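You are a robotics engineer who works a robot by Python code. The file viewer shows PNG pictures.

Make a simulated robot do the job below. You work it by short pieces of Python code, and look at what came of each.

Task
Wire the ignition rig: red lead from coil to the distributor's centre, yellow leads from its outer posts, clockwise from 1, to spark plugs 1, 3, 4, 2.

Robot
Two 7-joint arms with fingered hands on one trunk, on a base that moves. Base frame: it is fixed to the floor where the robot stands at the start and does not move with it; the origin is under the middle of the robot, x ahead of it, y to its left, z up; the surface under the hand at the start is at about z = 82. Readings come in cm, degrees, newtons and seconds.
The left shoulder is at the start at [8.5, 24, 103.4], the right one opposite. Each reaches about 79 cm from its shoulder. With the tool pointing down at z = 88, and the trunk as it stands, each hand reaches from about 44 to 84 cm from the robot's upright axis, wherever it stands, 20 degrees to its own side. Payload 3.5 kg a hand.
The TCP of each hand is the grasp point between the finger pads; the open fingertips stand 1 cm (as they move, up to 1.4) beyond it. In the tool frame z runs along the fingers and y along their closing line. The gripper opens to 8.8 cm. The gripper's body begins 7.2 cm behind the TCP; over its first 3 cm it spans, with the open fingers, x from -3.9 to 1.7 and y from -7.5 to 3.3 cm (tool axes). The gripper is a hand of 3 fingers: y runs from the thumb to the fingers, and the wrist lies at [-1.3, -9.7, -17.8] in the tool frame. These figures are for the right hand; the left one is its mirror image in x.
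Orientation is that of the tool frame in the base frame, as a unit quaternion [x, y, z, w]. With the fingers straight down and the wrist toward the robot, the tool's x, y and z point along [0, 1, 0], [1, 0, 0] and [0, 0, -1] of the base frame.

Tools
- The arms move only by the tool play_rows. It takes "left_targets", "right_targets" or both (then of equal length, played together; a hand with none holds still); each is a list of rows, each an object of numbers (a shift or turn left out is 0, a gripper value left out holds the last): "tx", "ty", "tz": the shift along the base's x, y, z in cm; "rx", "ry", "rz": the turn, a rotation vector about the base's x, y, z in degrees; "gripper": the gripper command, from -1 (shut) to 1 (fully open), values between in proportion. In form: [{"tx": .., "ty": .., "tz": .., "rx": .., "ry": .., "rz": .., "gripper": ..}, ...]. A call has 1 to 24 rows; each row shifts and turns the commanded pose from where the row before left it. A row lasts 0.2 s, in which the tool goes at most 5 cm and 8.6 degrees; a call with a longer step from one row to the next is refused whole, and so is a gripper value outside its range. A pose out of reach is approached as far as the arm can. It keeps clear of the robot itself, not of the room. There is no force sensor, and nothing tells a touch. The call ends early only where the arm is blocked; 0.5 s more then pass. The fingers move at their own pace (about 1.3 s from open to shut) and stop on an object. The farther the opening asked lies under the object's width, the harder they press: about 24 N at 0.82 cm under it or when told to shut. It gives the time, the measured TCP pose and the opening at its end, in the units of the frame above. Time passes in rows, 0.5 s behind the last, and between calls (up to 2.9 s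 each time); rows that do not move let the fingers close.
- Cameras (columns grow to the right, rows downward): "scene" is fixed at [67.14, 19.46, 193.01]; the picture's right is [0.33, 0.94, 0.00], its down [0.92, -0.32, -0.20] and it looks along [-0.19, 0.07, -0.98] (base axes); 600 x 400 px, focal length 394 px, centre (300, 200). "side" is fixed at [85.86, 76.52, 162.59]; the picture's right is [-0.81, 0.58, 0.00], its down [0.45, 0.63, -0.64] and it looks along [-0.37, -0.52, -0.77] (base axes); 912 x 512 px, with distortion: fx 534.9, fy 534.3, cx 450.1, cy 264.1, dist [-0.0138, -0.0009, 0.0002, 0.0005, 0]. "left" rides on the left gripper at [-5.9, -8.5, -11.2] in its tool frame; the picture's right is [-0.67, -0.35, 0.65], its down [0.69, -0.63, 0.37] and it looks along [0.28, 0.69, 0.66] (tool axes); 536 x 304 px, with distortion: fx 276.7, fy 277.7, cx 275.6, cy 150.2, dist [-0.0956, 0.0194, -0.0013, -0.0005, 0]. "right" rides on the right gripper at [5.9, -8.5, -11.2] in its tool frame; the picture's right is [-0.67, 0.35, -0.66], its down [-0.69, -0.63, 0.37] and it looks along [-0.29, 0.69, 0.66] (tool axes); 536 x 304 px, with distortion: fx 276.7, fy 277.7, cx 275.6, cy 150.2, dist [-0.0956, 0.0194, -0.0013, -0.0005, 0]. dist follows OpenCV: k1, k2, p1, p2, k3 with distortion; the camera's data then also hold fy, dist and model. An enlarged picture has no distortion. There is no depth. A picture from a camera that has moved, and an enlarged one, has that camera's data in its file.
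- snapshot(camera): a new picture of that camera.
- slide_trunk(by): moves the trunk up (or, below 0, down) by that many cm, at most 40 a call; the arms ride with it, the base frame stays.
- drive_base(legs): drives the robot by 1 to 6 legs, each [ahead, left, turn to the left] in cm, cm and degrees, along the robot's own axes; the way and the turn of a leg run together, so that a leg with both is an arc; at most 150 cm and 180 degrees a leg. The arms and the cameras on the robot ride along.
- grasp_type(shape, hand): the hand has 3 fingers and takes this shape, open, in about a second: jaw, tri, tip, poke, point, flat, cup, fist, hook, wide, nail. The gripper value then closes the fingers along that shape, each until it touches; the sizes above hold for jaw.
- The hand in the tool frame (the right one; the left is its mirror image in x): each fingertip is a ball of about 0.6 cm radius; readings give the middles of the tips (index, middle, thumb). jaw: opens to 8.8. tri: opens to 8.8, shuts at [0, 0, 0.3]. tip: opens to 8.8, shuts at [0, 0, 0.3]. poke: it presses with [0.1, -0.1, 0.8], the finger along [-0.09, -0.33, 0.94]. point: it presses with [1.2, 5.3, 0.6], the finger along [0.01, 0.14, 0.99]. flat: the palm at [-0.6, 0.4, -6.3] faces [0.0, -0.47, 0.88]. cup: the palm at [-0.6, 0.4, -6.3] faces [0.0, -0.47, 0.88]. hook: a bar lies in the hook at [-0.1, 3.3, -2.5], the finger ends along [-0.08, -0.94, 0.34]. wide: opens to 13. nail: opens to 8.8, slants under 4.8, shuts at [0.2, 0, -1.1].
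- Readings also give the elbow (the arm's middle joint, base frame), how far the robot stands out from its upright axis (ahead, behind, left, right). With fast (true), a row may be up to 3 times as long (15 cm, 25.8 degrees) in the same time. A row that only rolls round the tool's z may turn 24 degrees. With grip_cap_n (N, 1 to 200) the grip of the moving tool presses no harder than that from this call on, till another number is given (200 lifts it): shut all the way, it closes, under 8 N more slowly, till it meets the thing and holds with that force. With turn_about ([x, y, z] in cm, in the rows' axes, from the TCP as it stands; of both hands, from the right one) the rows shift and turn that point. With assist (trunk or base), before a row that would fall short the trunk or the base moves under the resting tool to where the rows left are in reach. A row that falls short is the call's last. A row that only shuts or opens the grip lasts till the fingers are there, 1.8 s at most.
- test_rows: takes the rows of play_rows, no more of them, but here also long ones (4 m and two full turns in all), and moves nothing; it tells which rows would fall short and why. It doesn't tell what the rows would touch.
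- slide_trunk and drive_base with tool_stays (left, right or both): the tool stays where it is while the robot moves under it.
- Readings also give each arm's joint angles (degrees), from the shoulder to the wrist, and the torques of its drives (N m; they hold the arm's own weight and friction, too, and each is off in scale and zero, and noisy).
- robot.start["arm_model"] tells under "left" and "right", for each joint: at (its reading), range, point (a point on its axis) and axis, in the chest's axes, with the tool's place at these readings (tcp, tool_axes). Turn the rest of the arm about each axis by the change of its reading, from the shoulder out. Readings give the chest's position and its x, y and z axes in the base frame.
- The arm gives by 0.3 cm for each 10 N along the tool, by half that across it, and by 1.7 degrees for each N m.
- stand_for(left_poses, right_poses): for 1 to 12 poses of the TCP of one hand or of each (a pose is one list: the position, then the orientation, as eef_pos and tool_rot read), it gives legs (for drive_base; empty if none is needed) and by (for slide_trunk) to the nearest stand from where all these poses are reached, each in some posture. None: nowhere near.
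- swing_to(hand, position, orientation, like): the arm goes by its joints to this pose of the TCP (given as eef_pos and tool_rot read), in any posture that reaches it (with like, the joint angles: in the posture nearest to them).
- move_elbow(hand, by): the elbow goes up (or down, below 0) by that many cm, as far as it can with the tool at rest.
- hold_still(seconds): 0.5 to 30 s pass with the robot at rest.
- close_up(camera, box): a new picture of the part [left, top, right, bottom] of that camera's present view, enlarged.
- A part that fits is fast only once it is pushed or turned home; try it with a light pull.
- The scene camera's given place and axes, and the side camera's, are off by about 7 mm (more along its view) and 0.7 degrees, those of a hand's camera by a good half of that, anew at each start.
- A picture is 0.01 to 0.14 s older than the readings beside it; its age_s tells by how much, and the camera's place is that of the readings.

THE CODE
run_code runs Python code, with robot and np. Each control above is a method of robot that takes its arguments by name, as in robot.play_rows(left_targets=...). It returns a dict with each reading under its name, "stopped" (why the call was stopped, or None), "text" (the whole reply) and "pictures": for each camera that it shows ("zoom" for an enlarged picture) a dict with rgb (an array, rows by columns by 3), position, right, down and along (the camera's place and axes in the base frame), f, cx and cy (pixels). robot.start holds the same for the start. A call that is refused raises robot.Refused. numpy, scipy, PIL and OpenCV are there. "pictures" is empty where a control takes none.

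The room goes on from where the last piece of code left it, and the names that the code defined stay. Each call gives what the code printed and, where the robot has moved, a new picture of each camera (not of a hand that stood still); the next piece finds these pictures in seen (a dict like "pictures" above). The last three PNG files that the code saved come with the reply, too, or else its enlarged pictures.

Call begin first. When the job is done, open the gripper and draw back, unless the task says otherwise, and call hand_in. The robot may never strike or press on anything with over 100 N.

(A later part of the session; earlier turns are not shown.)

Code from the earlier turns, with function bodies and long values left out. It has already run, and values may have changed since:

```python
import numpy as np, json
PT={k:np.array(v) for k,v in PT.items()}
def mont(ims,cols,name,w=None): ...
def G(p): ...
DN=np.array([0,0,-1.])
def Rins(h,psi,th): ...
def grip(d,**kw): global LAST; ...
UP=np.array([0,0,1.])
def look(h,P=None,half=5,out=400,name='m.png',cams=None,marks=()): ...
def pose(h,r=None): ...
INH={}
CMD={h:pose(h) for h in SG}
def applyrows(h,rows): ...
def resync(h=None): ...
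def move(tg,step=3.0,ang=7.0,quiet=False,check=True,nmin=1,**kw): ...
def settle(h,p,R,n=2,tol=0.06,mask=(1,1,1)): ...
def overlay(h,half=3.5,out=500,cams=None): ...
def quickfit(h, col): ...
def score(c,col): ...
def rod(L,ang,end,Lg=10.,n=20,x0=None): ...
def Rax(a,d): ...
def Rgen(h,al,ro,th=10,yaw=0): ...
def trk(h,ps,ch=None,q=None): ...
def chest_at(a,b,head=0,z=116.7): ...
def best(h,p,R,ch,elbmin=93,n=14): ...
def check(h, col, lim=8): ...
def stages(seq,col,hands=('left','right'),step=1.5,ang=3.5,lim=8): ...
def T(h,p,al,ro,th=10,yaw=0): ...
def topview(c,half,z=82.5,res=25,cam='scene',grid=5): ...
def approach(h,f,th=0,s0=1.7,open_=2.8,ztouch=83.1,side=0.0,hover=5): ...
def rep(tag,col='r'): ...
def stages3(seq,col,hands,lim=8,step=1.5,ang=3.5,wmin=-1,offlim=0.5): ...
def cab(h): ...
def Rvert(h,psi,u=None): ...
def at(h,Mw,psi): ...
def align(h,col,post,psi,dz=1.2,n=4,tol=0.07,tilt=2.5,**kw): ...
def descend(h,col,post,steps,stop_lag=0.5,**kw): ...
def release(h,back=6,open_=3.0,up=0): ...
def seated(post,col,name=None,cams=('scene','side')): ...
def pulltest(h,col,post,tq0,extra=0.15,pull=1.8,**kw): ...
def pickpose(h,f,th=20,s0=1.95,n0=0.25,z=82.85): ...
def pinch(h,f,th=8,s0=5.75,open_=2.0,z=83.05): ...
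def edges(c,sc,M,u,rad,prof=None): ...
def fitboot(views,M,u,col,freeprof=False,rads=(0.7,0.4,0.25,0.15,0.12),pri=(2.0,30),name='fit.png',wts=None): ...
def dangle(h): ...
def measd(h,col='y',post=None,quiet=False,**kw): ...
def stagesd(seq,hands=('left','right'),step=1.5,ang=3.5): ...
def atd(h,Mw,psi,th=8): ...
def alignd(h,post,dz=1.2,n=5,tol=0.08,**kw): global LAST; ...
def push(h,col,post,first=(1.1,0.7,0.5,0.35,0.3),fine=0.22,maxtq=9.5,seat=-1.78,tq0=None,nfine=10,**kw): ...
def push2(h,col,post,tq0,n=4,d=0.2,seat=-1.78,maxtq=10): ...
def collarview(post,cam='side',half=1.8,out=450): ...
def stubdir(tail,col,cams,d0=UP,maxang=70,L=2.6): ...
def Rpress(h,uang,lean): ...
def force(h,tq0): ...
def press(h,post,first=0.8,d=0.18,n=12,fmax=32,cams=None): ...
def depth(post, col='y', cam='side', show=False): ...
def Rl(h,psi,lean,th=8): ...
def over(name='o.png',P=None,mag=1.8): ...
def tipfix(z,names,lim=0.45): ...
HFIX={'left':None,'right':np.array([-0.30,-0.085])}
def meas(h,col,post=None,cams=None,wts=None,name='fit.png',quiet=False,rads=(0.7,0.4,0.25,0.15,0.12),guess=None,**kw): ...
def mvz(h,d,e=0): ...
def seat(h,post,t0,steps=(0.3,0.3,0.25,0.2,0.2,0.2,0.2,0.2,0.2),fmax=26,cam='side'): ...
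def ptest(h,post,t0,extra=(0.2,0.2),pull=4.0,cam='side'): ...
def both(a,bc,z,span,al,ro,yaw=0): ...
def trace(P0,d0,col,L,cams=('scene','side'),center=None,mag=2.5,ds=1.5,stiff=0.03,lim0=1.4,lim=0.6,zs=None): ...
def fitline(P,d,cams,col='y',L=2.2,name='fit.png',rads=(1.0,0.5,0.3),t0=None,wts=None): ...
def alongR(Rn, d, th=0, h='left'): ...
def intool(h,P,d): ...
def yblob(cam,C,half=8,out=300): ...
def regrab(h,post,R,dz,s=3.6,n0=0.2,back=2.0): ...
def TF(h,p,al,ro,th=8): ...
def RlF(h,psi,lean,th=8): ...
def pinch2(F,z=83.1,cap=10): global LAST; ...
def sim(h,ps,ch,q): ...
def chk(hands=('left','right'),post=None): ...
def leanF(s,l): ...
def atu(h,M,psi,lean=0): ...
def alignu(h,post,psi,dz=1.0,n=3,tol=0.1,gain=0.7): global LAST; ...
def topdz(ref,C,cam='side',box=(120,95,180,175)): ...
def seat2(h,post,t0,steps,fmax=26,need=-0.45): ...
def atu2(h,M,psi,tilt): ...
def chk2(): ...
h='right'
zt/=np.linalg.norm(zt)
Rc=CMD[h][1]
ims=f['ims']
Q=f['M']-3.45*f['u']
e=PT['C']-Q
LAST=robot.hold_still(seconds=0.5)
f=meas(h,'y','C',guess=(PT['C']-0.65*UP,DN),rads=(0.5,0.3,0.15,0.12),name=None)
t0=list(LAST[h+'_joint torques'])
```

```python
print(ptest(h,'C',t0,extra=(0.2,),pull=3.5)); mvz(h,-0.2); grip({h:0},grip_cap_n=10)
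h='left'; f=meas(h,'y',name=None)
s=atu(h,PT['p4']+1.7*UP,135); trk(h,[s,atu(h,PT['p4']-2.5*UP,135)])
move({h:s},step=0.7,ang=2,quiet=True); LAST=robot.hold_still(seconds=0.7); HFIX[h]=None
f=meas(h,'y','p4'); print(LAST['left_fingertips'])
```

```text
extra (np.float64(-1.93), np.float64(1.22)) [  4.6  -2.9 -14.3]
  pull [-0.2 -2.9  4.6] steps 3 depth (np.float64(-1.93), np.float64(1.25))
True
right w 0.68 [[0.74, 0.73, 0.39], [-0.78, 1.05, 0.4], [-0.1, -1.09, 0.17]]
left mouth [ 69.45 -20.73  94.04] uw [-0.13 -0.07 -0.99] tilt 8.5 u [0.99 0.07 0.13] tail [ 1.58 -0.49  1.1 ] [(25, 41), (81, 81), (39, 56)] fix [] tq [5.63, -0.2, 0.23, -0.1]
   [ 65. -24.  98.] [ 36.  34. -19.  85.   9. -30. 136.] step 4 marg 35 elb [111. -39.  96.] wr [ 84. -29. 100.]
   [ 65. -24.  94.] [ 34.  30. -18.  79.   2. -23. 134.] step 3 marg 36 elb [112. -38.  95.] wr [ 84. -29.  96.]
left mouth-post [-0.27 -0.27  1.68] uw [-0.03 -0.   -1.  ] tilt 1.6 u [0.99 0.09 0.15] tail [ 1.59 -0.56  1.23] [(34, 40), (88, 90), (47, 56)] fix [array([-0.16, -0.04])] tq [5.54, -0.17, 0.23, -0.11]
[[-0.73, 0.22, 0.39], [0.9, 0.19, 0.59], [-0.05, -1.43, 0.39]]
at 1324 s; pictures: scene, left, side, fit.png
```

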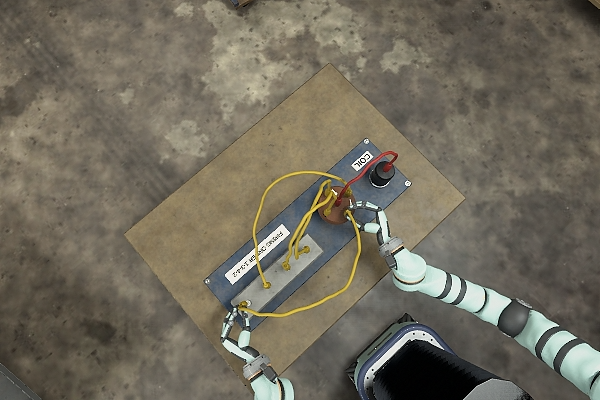

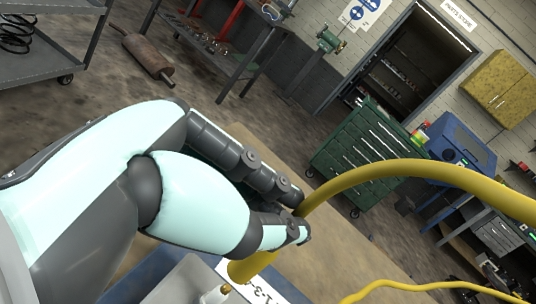

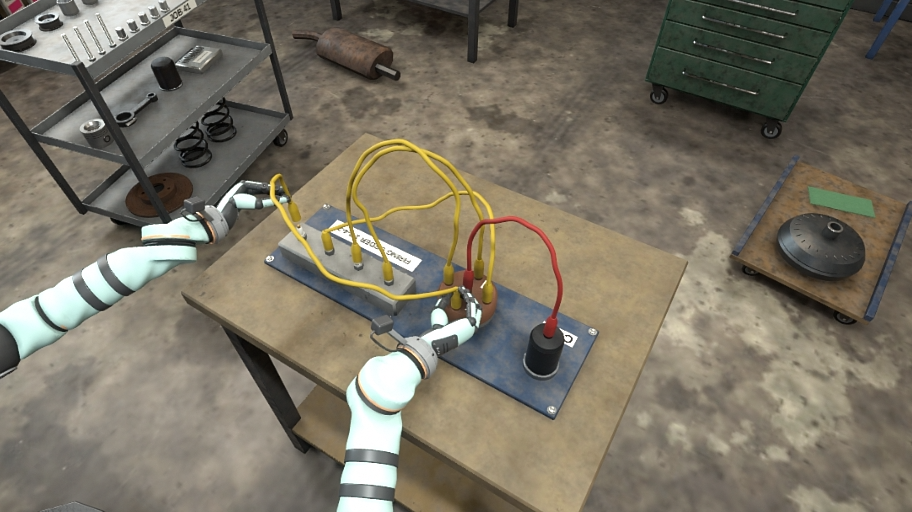

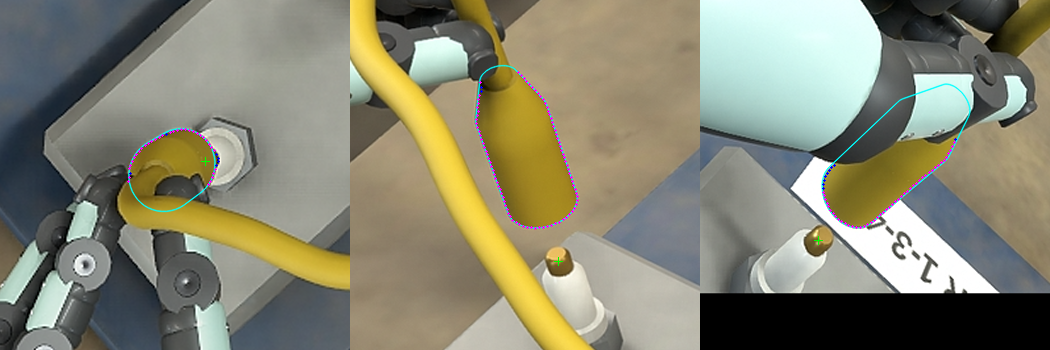

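```python
print(alignu(h,'p4',135,n=2)); f=meas(h,'y','p4',rads=(0.4,0.25,0.15,0.12),name=None,quiet=True); e=PT['p4']-f['M']; e[2]=0; ims=[]
if np.linalg.norm(e)<0.25:
    t0=list(LAST[h+'_joint torques']); mvz(h,0,0.6*e)
    for d in(0.65,0.5,0.4,0.3,0.25,0.2,0.2,0.2):
        mvz(h,-d); f=meas(h,'y','p4',name=None,quiet=True,rads=(0.4,0.25,0.15,0.12)); ims+=f['ims'][1:]; F=force(h,t0); dp=depth('p4'); g=G(f['M']-PT['p4'])
        print('mouth',g,'u',G(f['u'])[:2],'tail',INH[h][0]-4.2*INH[h][1],dp,F.round(1),[s[0] for s in f['st']],np.round(LAST['left_fingertips'],1).tolist())
        if F[2]<-9 or f['u'][2]>-0.985 or (dp[0]<-1.15 and g[2]<-1.0): break
mont(ims[-8:],4,'fit.png')
```

```text
left mouth-post [ 0.   -0.    1.03] uw [-0. -0. -1.] tilt 0.2 u [0.98 0.08 0.15] tail [ 1.56 -0.5   1.25] [(31, 39), (86, 86), (48, 52)] fix [array([-0.16, -0.04])] tq [5.38, -0.2, 0.2, -0.1]
True
mouth [-0.09  0.01  0.28] u [0.01 0.01] tail [ 1.58 -0.37  1.38] (np.float64(-0.23), np.float64(0.0)) [ 2.2 -0.5  0.4] [25, 74, 38] [[-0.7, 0.2, 0.4], [0.9, 0.2, 0.6], [-0.0, -1.4, 0.4]]
mouth [-0.06 -0.02  0.03] u [-0.02 -0.02] tail [ 1.51 -0.55  1.19] (np.float64(-0.8), np.float64(0.0)) [-0.3  0.7 -0.4] [38, 88, 32] [[-0.7, 0.2, 0.4], [0.9, 0.2, 0.6], [-0.0, -1.4, 0.4]]
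mouth [-0.07 -0.02 -0.54] u [-0.02 -0.03] tail [ 1.5  -0.55  1.21] (np.float64(-0.48), np.float64(1.36)) [ 0.6  0.8 -0.2] [34, 89, 19] [[-0.7, 0.2, 0.4], [0.9, 0.2, 0.6], [-0.0, -1.4, 0.4]]
mouth [-0.01 -0.   -0.66] u [-0.01 -0.03] tail [ 1.53 -0.53  1.23] (np.float64(-0.65), np.float64(1.67)) [ 0.2  1.1 -1.5] [35, 88, 49] [[-0.7, 0.2, 0.4], [0.9, 0.2, 0.6], [-0.0, -1.4, 0.4]]
mouth [-0.01 -0.   -0.73] u [-0.   -0.04] tail [ 1.28 -0.51  1.28] (np.float64(-0.75), np.float64(1.66)) [-5.   1.9 -4.8] [35, 87, 15] [[-0.7, 0.2, 0.4], [0.9, 0.2, 0.6], [-0.0, -1.3, 0.4]]
mouth [-0.  -0.  -0.8] u [ 0.02 -0.03] tail [ 1.39 -0.52  1.32] (np.float64(-0.78), np.float64(1.46)) [-6.2  2.2 -6.8] [38, 82, 37] [[-0.7, 0.1, 0.4], [0.8, 0.0, 0.5], [-0.0, -1.3, 0.4]]
mouth [-0.01 -0.02 -1.18] u [ 0.02 -0.02] tail [ 1.25 -0.56  1.33] (np.float64(-1.15), np.float64(1.66)) [-4.4  1.7 -3.9] [39, 89, 20] [[-0.7, 0.1, 0.4], [0.8, 0.0, 0.5], [-0.0, -1.3, 0.4]]
mouth [-0.   -0.01 -1.22] u [-0.   -0.05] tail [ 1.19 -0.55  1.4 ] (np.float64(-1.23), np.float64(1.62)) [-8.2  3.  -7.5] [37, 86, 14] [[-0.6, 0.2, 0.2], [0.6, -0.0, 0.4], [-0.1, -1.4, 0.4]]
at 1332 s; pictures: scene, left, side, fit.png
```

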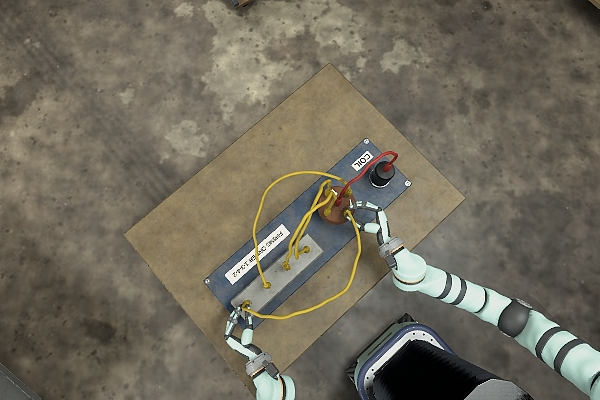

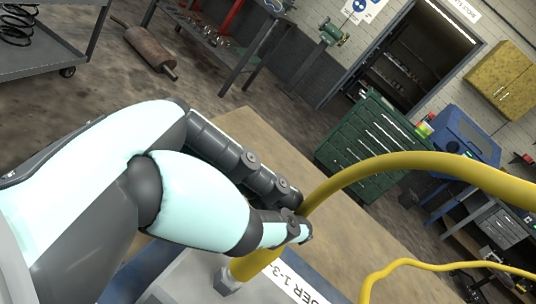

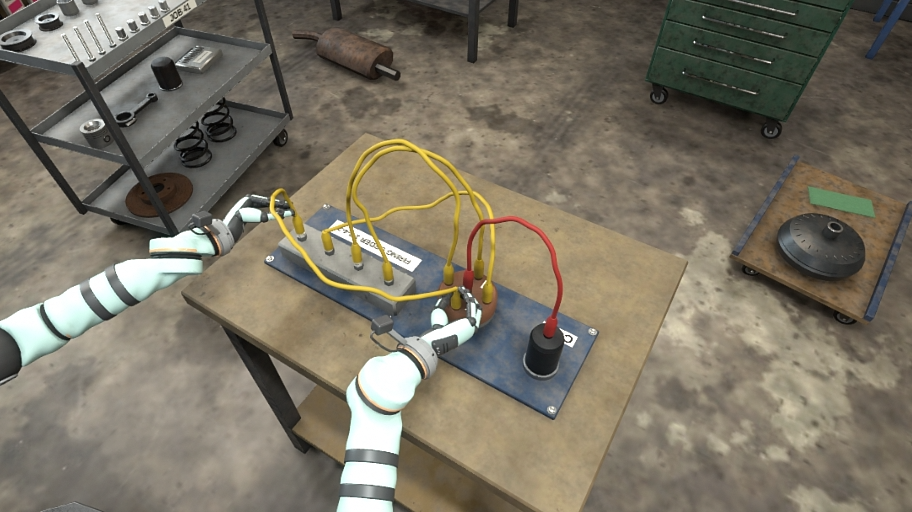

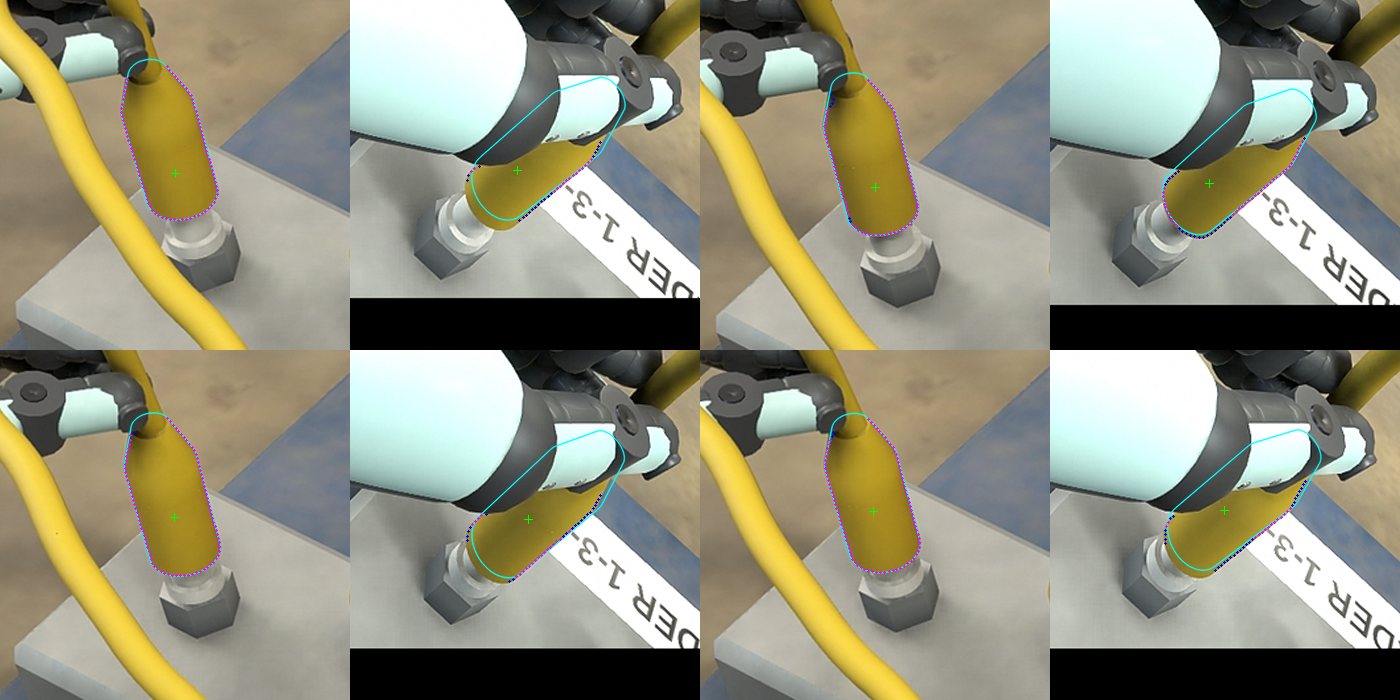

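```python
for h in ('left','right'):
    p,R=pose(h); print(h,G(p),[G(R[:,i]).round(2) for i in range(3)],LAST[h+'_gripper_width'],np.round(LAST[h+'_joint angles']))
print(force('left',t0).round(1))
for k in ['coil','ctr','A','B','C','D','p1','p2','p3','p4']:
    print(k,depth(k,'r' if k in('coil','ctr') else 'y'))
over()
look('left',PT['p4']+2*UP,half=6,out=500)
```

```text
left [ 65.   -23.72  94.82] [array([ 0.16, -0.05, -0.99]), array([-0.7 , -0.71, -0.08]), array([-0.69,  0.71, -0.14])] 0.0 [ 35.  34. -21.  82.   4. -26. 140.]
right [65.11 12.12 94.67] [array([-0.12, -0.07,  0.99]), array([-0.49,  0.87,  0.  ]), array([-0.86, -0.48, -0.14])] 0.73 [ 37.  10. -19.  79. -31. -47. 158.]
[-8.2  3.  -7.5]
coil (np.float64(-1.9), np.float64(1.75))
ctr (np.float64(-1.88), np.float64(0.67))
A (np.float64(-1.9), np.float64(1.0))
B (np.float64(-1.93), np.float64(1.25))
C (np.float64(-1.95), np.float64(1.34))
D (np.float64(-1.9), np.float64(1.05))
p1 (np.float64(-1.85), np.float64(1.7))
p2 (np.float64(-1.18), np.float64(1.71))
p3 (np.float64(-1.85), np.float64(1.73))
p4 (np.float64(-1.23), np.float64(1.63))
(400, 600, 3) (514, 912, 3)
at 1332 s; pictures: o.png, m.png
```

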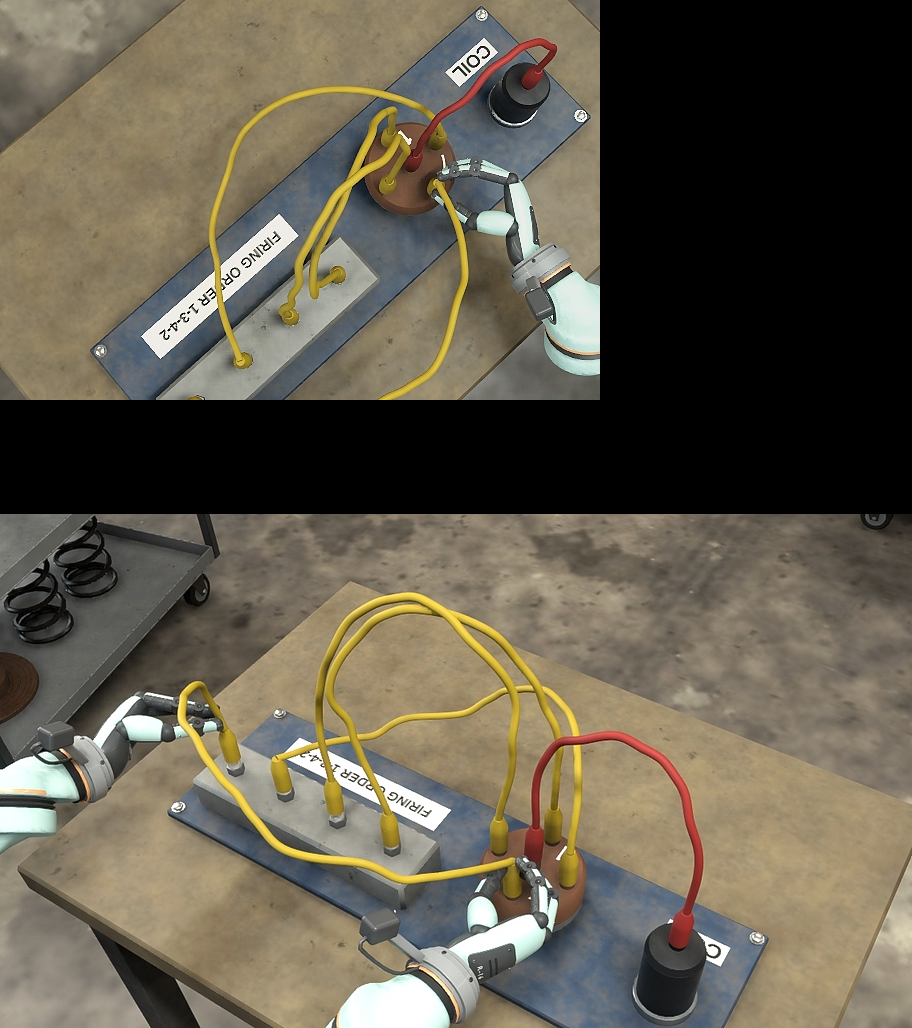

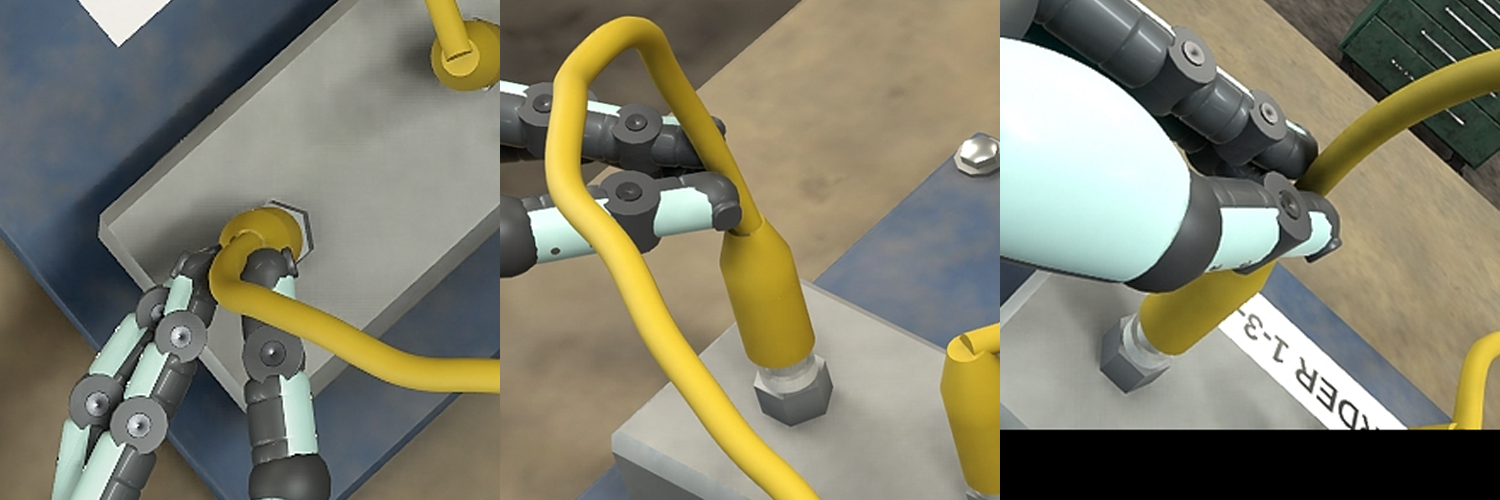

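```python
h='left'
mvz(h,0.3); print(force(h,t0).round(1))
grip({h:2.6}); print(depth('p4'),G(pose(h)[0]))
look(h,PT['p4']+2*UP,half=6,out=500)
```

```text
[1.8 0.2 0.5]
left w 2.74 [[-0.74, 1.88, 0.24], [0.73, 1.95, 0.29], [-0.05, -1.97, 0.27]]
(np.float64(-1.23), np.float64(1.63)) [ 64.88 -23.73  95.  ]
at 1334 s; pictures: scene, left, side, m.png
```

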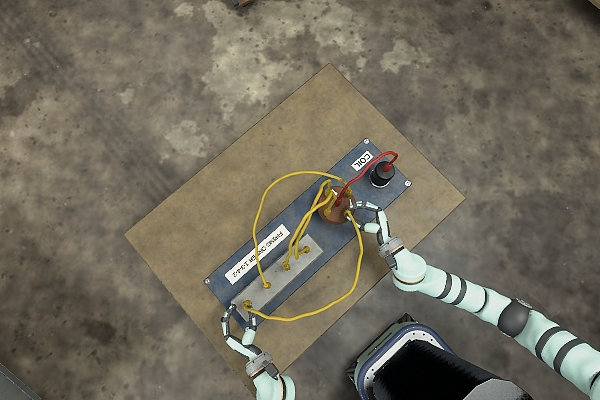

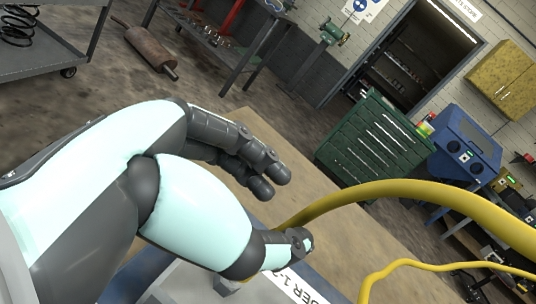

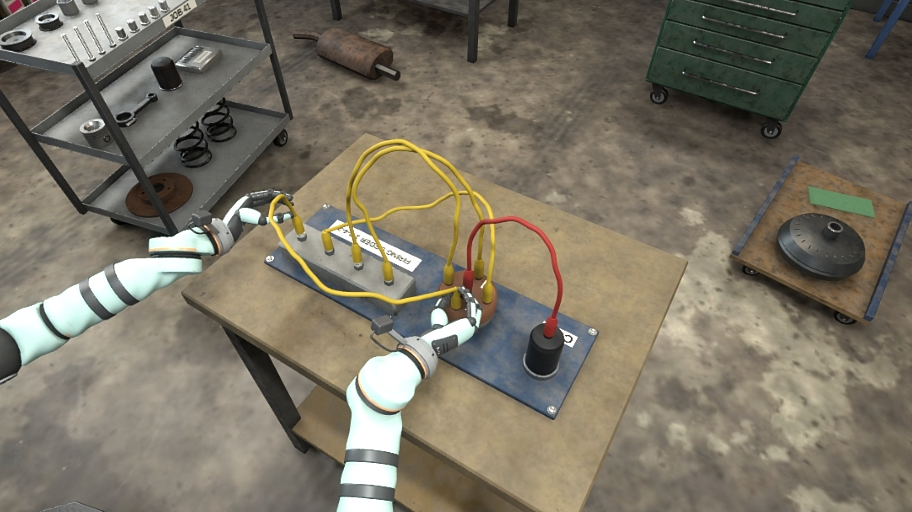

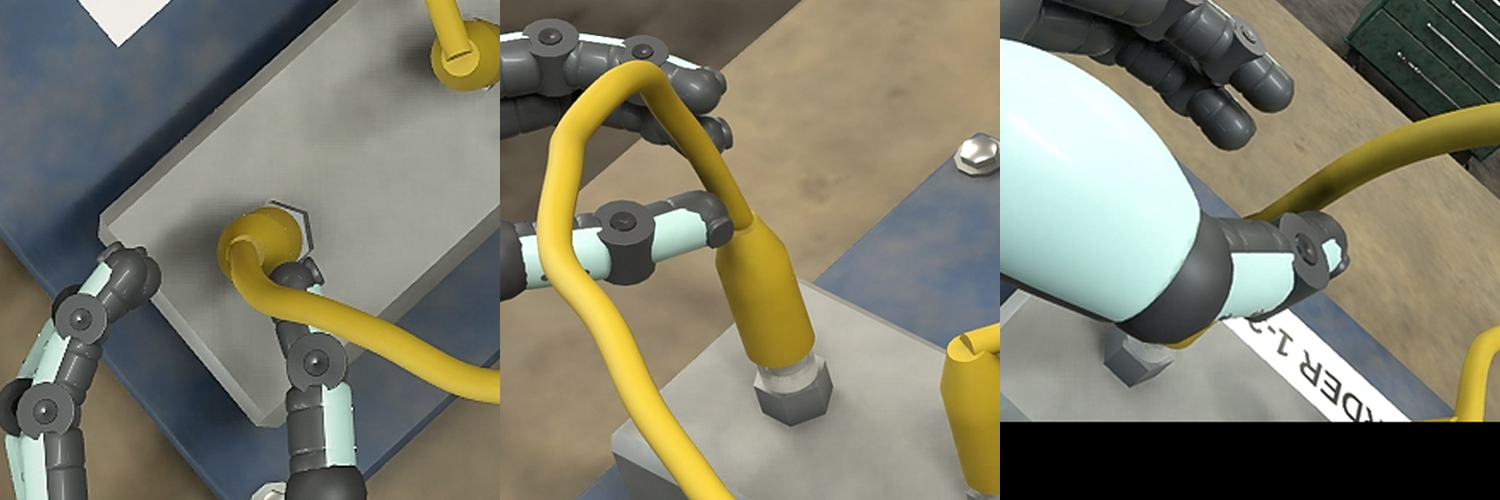

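```python
grip({h:3.0})
R=Rins('left',135,5)
regrab('left','p4',R,-1.23,s=3.6,n0=0.1,back=1.0)
print(G(pose(h)[0]),force(h,t0).round(1),depth('p4'),np.round(LAST['left_joint angles']))
look(h,PT['p4']+2.37*UP,half=4,out=500,marks=[PT['p4']+2.37*UP,pose(h)[0]])
```

```text
left w 2.95 [[-0.68, 2.1, 0.36], [0.76, 2.11, 0.3], [-0.04, -2.05, 0.17]]
err [0.04 0.02 0.03]
[ 64.62 -22.71  92.92] [ 3.   3.3 -0.7] (np.float64(-1.2), np.float64(1.71)) [ 32.  24. -14.  76. -12. -15. 136.]
at 1337 s; pictures: scene, left, side, m.png
```

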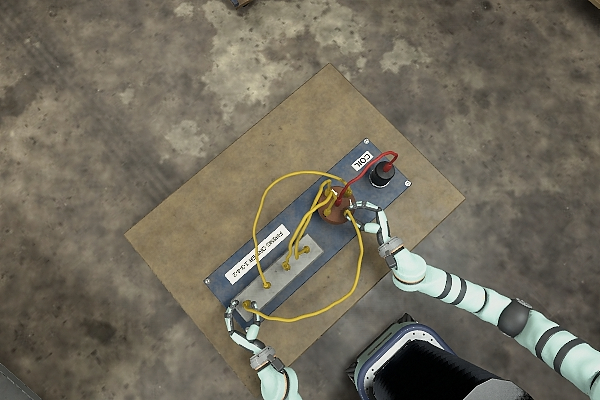

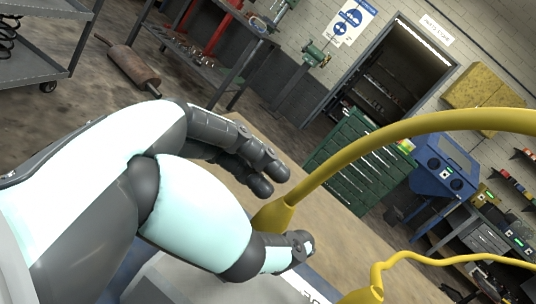

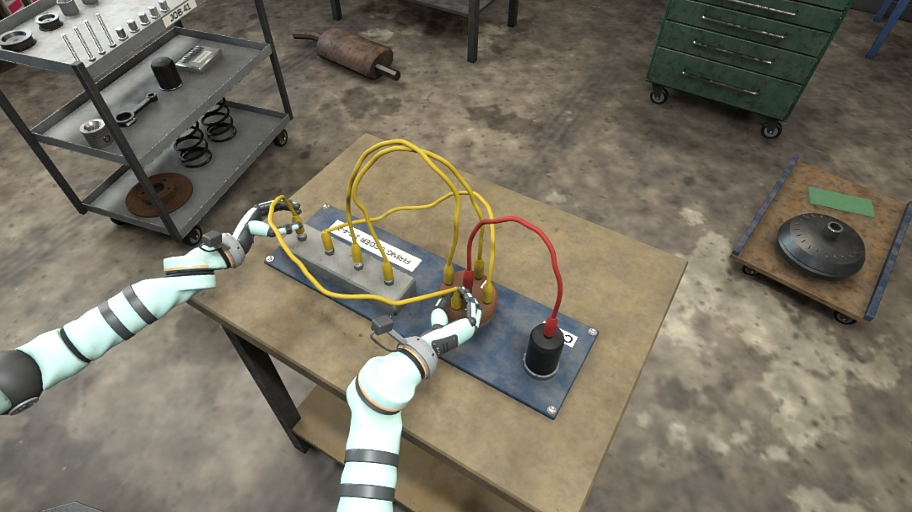

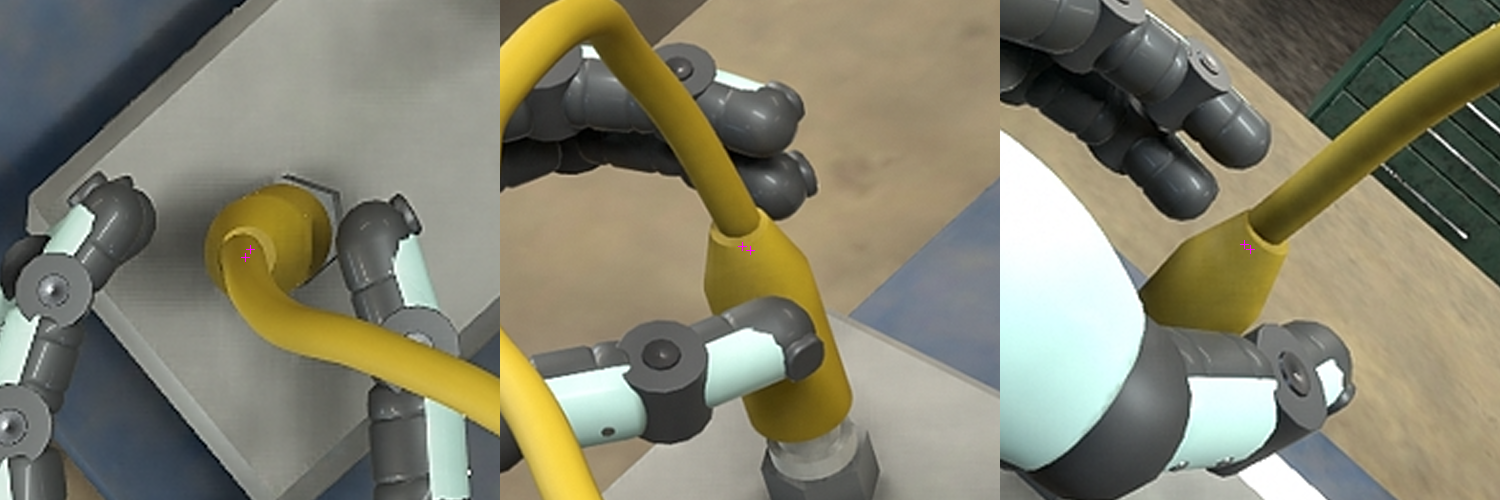

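```python
t0=np.array(LAST['left_joint torques'])
grip({h:0},grip_cap_n=22)
print(force(h,t0).round(1),depth('p4'),G(pose(h)[0]))
look(h,PT['p4']+2.37*UP,half=4,out=500,marks=[PT['p4']+2.37*UP,pose(h)[0]])
```

```text
left w 0.48 [[-0.51, 0.19, 0.17], [0.55, 0.78, 0.3], [-0.05, -0.9, 0.1]]
[-5.2 -1.2 -5.3] (np.float64(-1.23), np.float64(1.52)) [ 64.55 -22.62  93.05]
at 1339 s; pictures: scene, left, side, m.png
```

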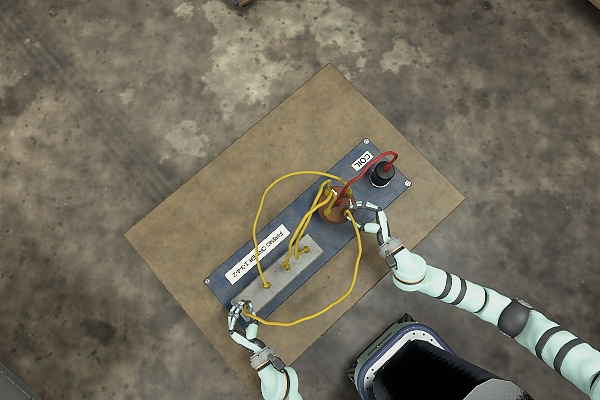

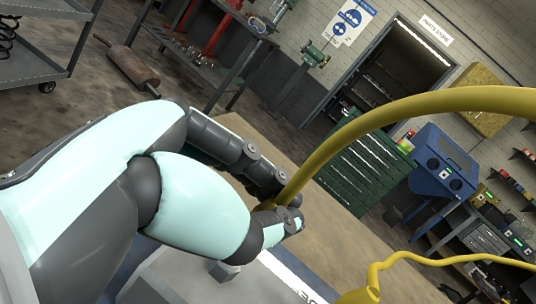

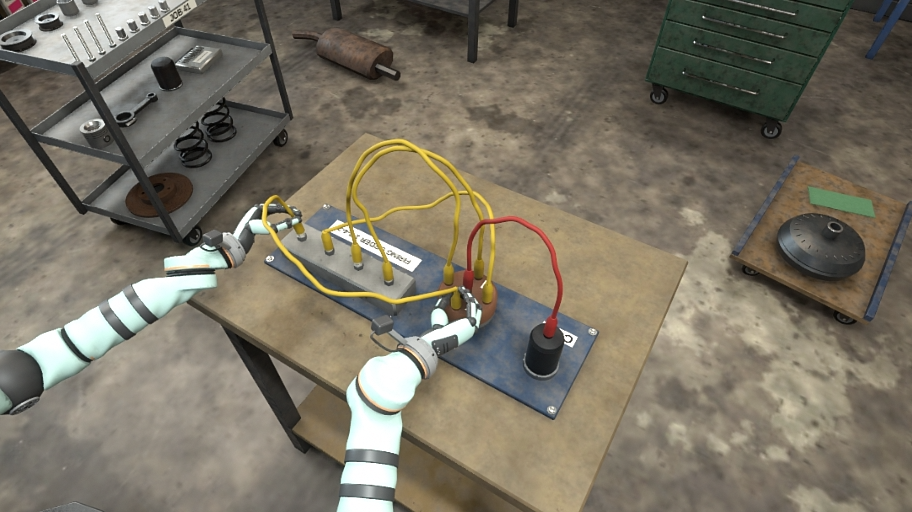

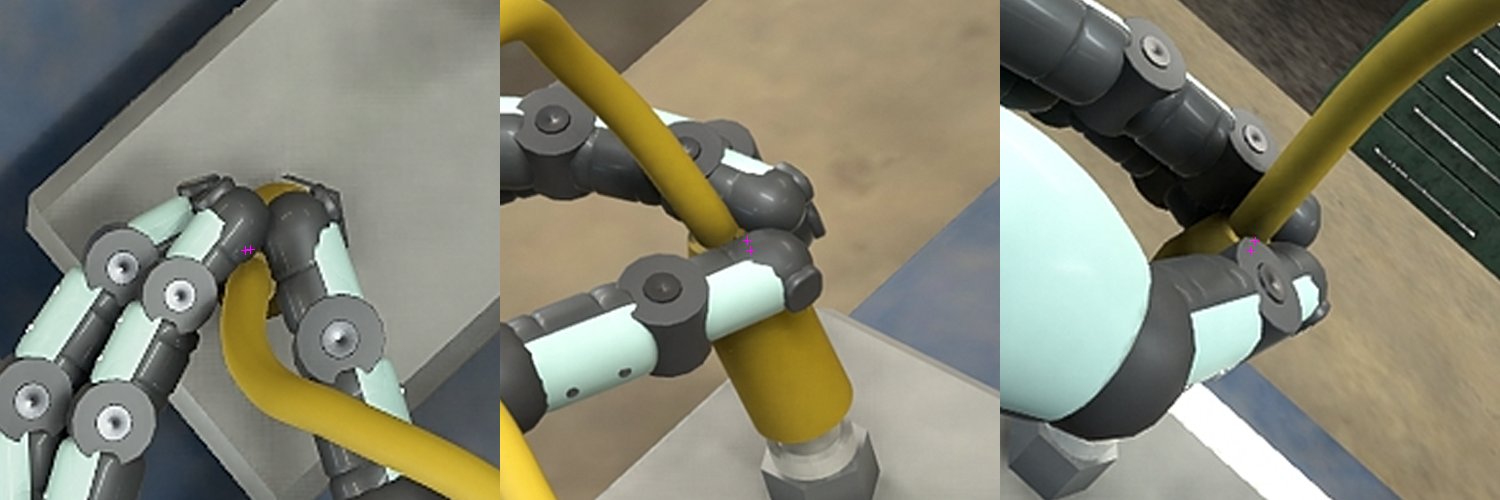

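```python
grip({h:2.4})
Q=PT['p4']+(-1.23+3.45)*UP; p=Q-R@np.array([0,-0.1,0.38])
move({h:(CMD[h][0]+(p-pose(h)[0]),CMD[h][1])},step=0.3,quiet=True); print(settle(h,p,R,n=2))
ims=look(h,Q,half=3,out=450,marks=[Q,pose(h)[0]])
print(depth('p4'))
```

```text
left w 2.37 [[-0.66, 1.73, 0.27], [0.69, 1.82, 0.33], [0.04, -1.98, 0.29]]
[ 0.16  0.04 -0.06]
(np.float64(-1.23), np.float64(1.71))
at 1342 s; pictures: scene, left, side, m.png
```

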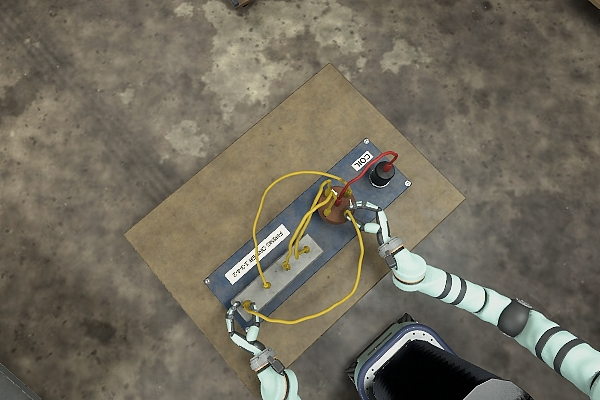

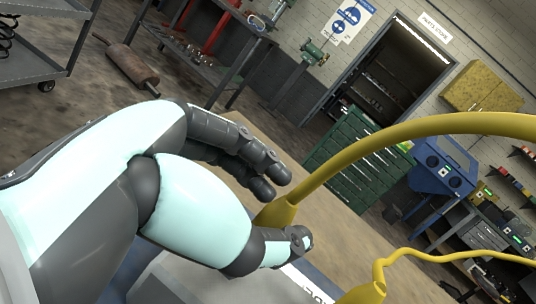

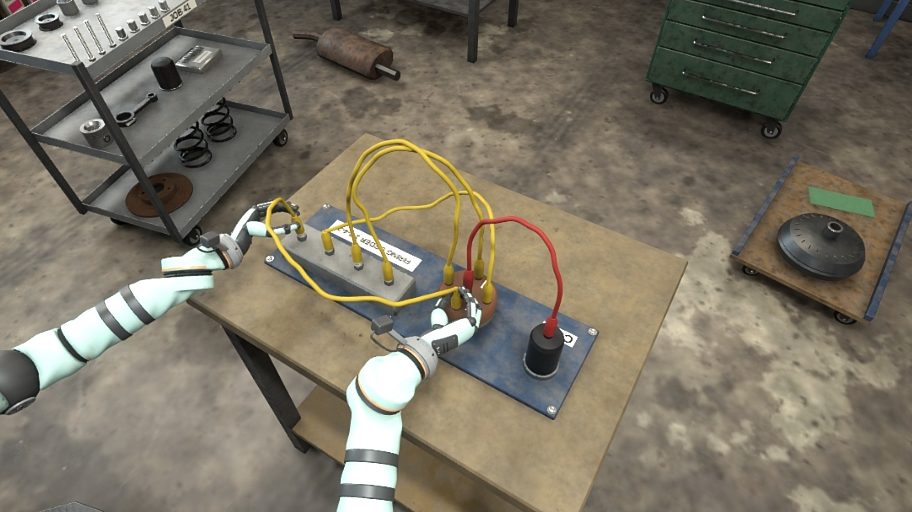

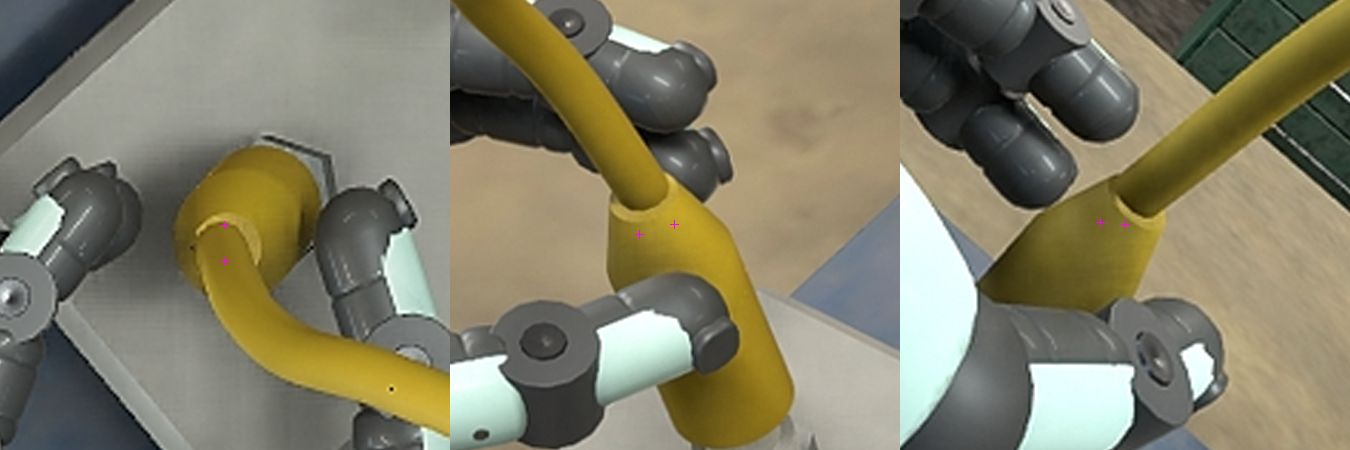

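```python
t0=np.array(LAST['left_joint torques'])
grip({h:0},grip_cap_n=22)
print(force(h,t0).round(1),depth('p4'),G(pose(h)[0]))
ims=look(h,Q,half=4,out=500,marks=[Q,pose(h)[0]])
```

```text
left w 0.82 [[-0.81, 0.69, 0.41], [0.83, 1.32, 0.43], [0.03, -1.44, 0.33]]
[-0.9  0.6 -0.4] (np.float64(-1.23), np.float64(1.64)) [ 64.94 -22.9   92.72]
at 1343 s; pictures: scene, left, side, m.png
```

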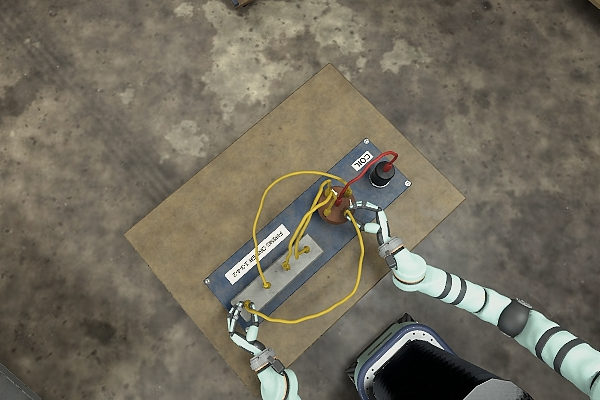

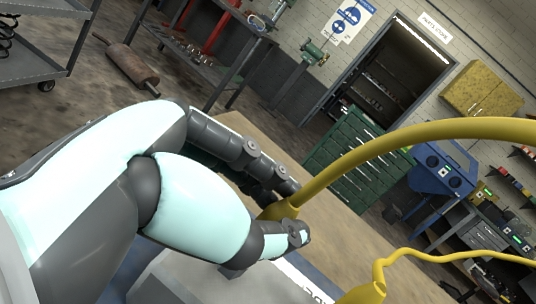

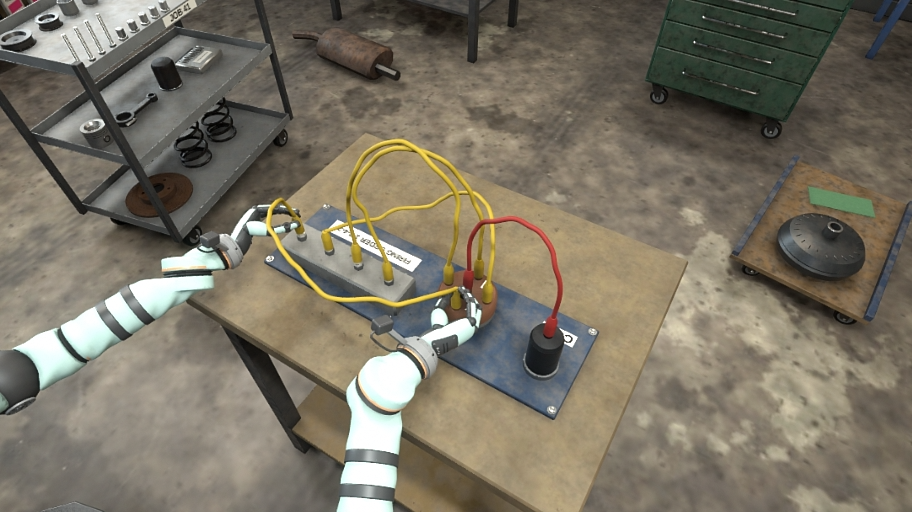

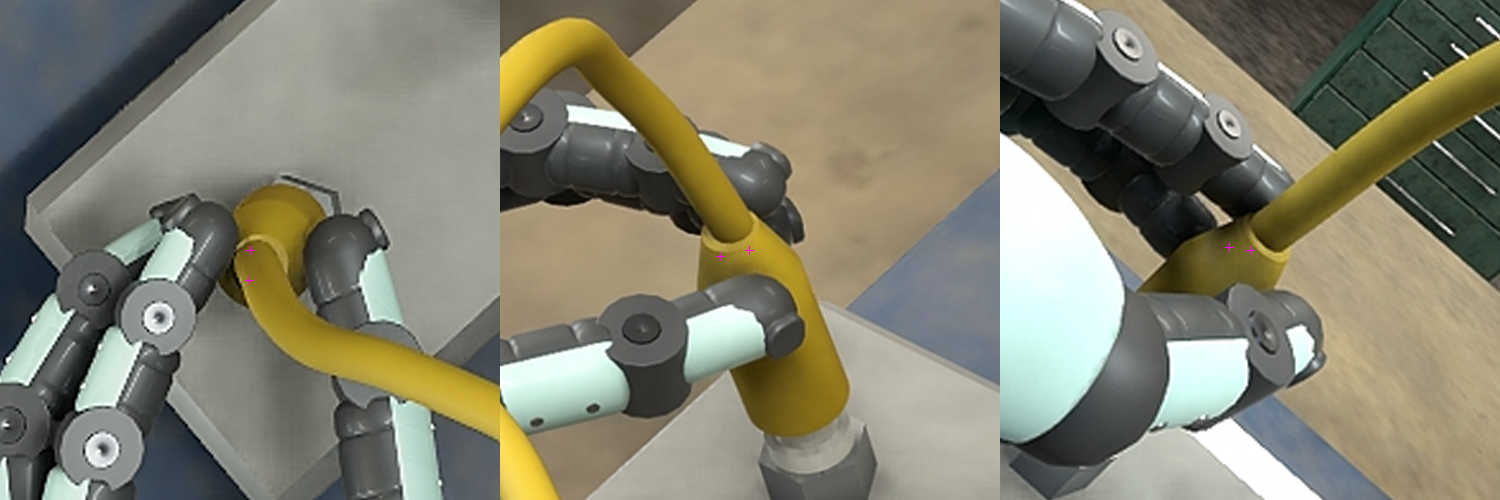

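```python
mvz(h,0.0,0.2*R[:,2]*np.array([1,1,0]))
ok=seat(h,'p4',t0,steps=(0.3,0.3,0.25,0.2,0.2,0.2,0.2,0.2),fmax=24); print(ok)
```

```text
cmd -0.30 hand -0.14 depth (np.float64(-1.25), np.float64(1.67)) slip 0.12 F [-5.4  1.1 -5.6] w 0.5
  cmd -0.60 hand -0.33 depth (np.float64(-1.3), np.float64(1.68)) slip 0.26 F [ -8.4   1.8 -10.3] w 0.42
  cmd -0.85 hand -0.42 depth (np.float64(-1.38), np.float64(1.66)) slip 0.27 F [-12.    2.7 -13.2] w 0.42
  cmd -1.05 hand -0.50 depth (np.float64(-1.43), np.float64(1.64)) slip 0.30 F [-14.5   3.4 -17.2] w 0.42
  cmd -1.25 hand -0.75 depth (np.float64(-1.75), np.float64(1.62)) slip 0.23 F [-10.3   2.8 -14.3] w 0.41
  cmd -1.45 hand -0.87 depth (np.float64(-1.85), np.float64(1.64)) slip 0.25 F [-11.1   4.2 -16.2] w 0.41
True
at 1347 s; pictures: scene, left, side, fit.png
```

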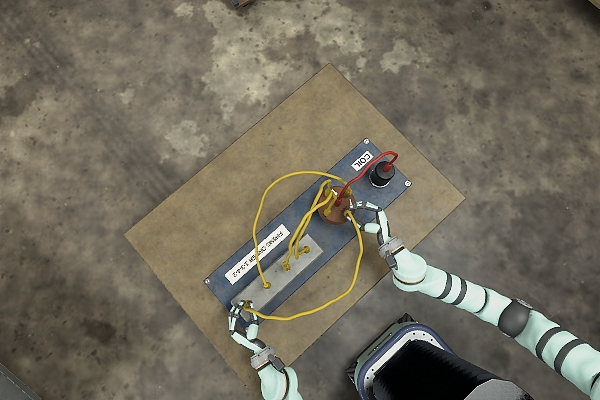

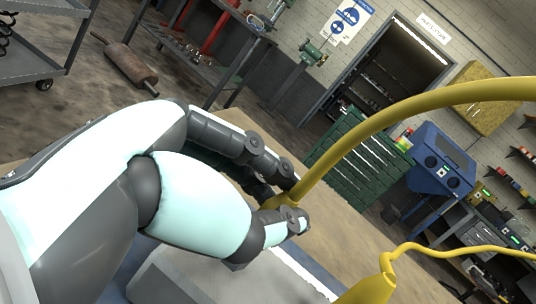

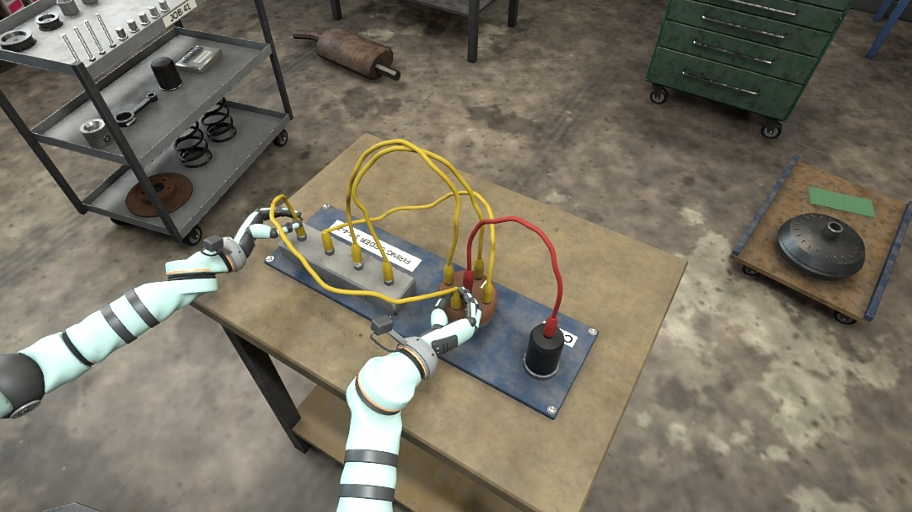

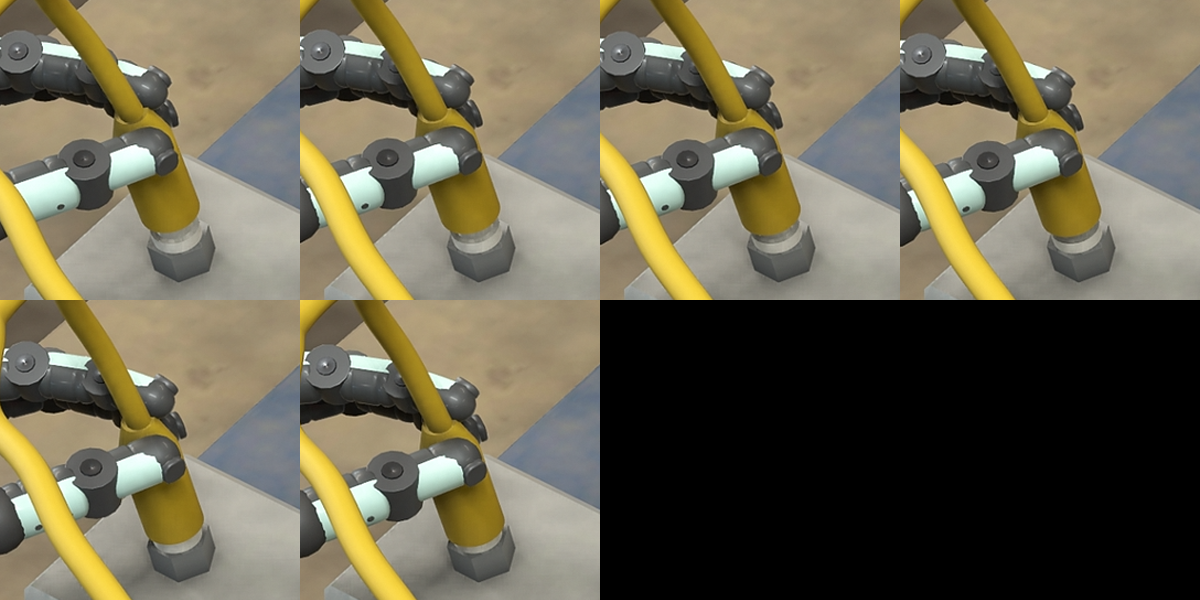

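```python
print(ptest(h,'p4',t0,extra=(0.15,),pull=3.0))
mvz(h,-0.15)
grip({h:3.0}); print(depth('p4'))
ims=look(h,Q,half=6,out=500)
```

```text
extra (np.float64(-1.88), np.float64(1.63)) [-14.9   4.5 -18.9]
  pull [ 2.3 -3.7  5.5] steps 3 depth (np.float64(-1.88), np.float64(1.66))
True
left w 3.02 [[-0.64, 2.1, 0.41], [0.72, 2.12, 0.23], [-0.01, -2.26, 0.13]]
(np.float64(-1.85), np.float64(1.64))
at 1352 s; pictures: scene, left, side, m.png
```

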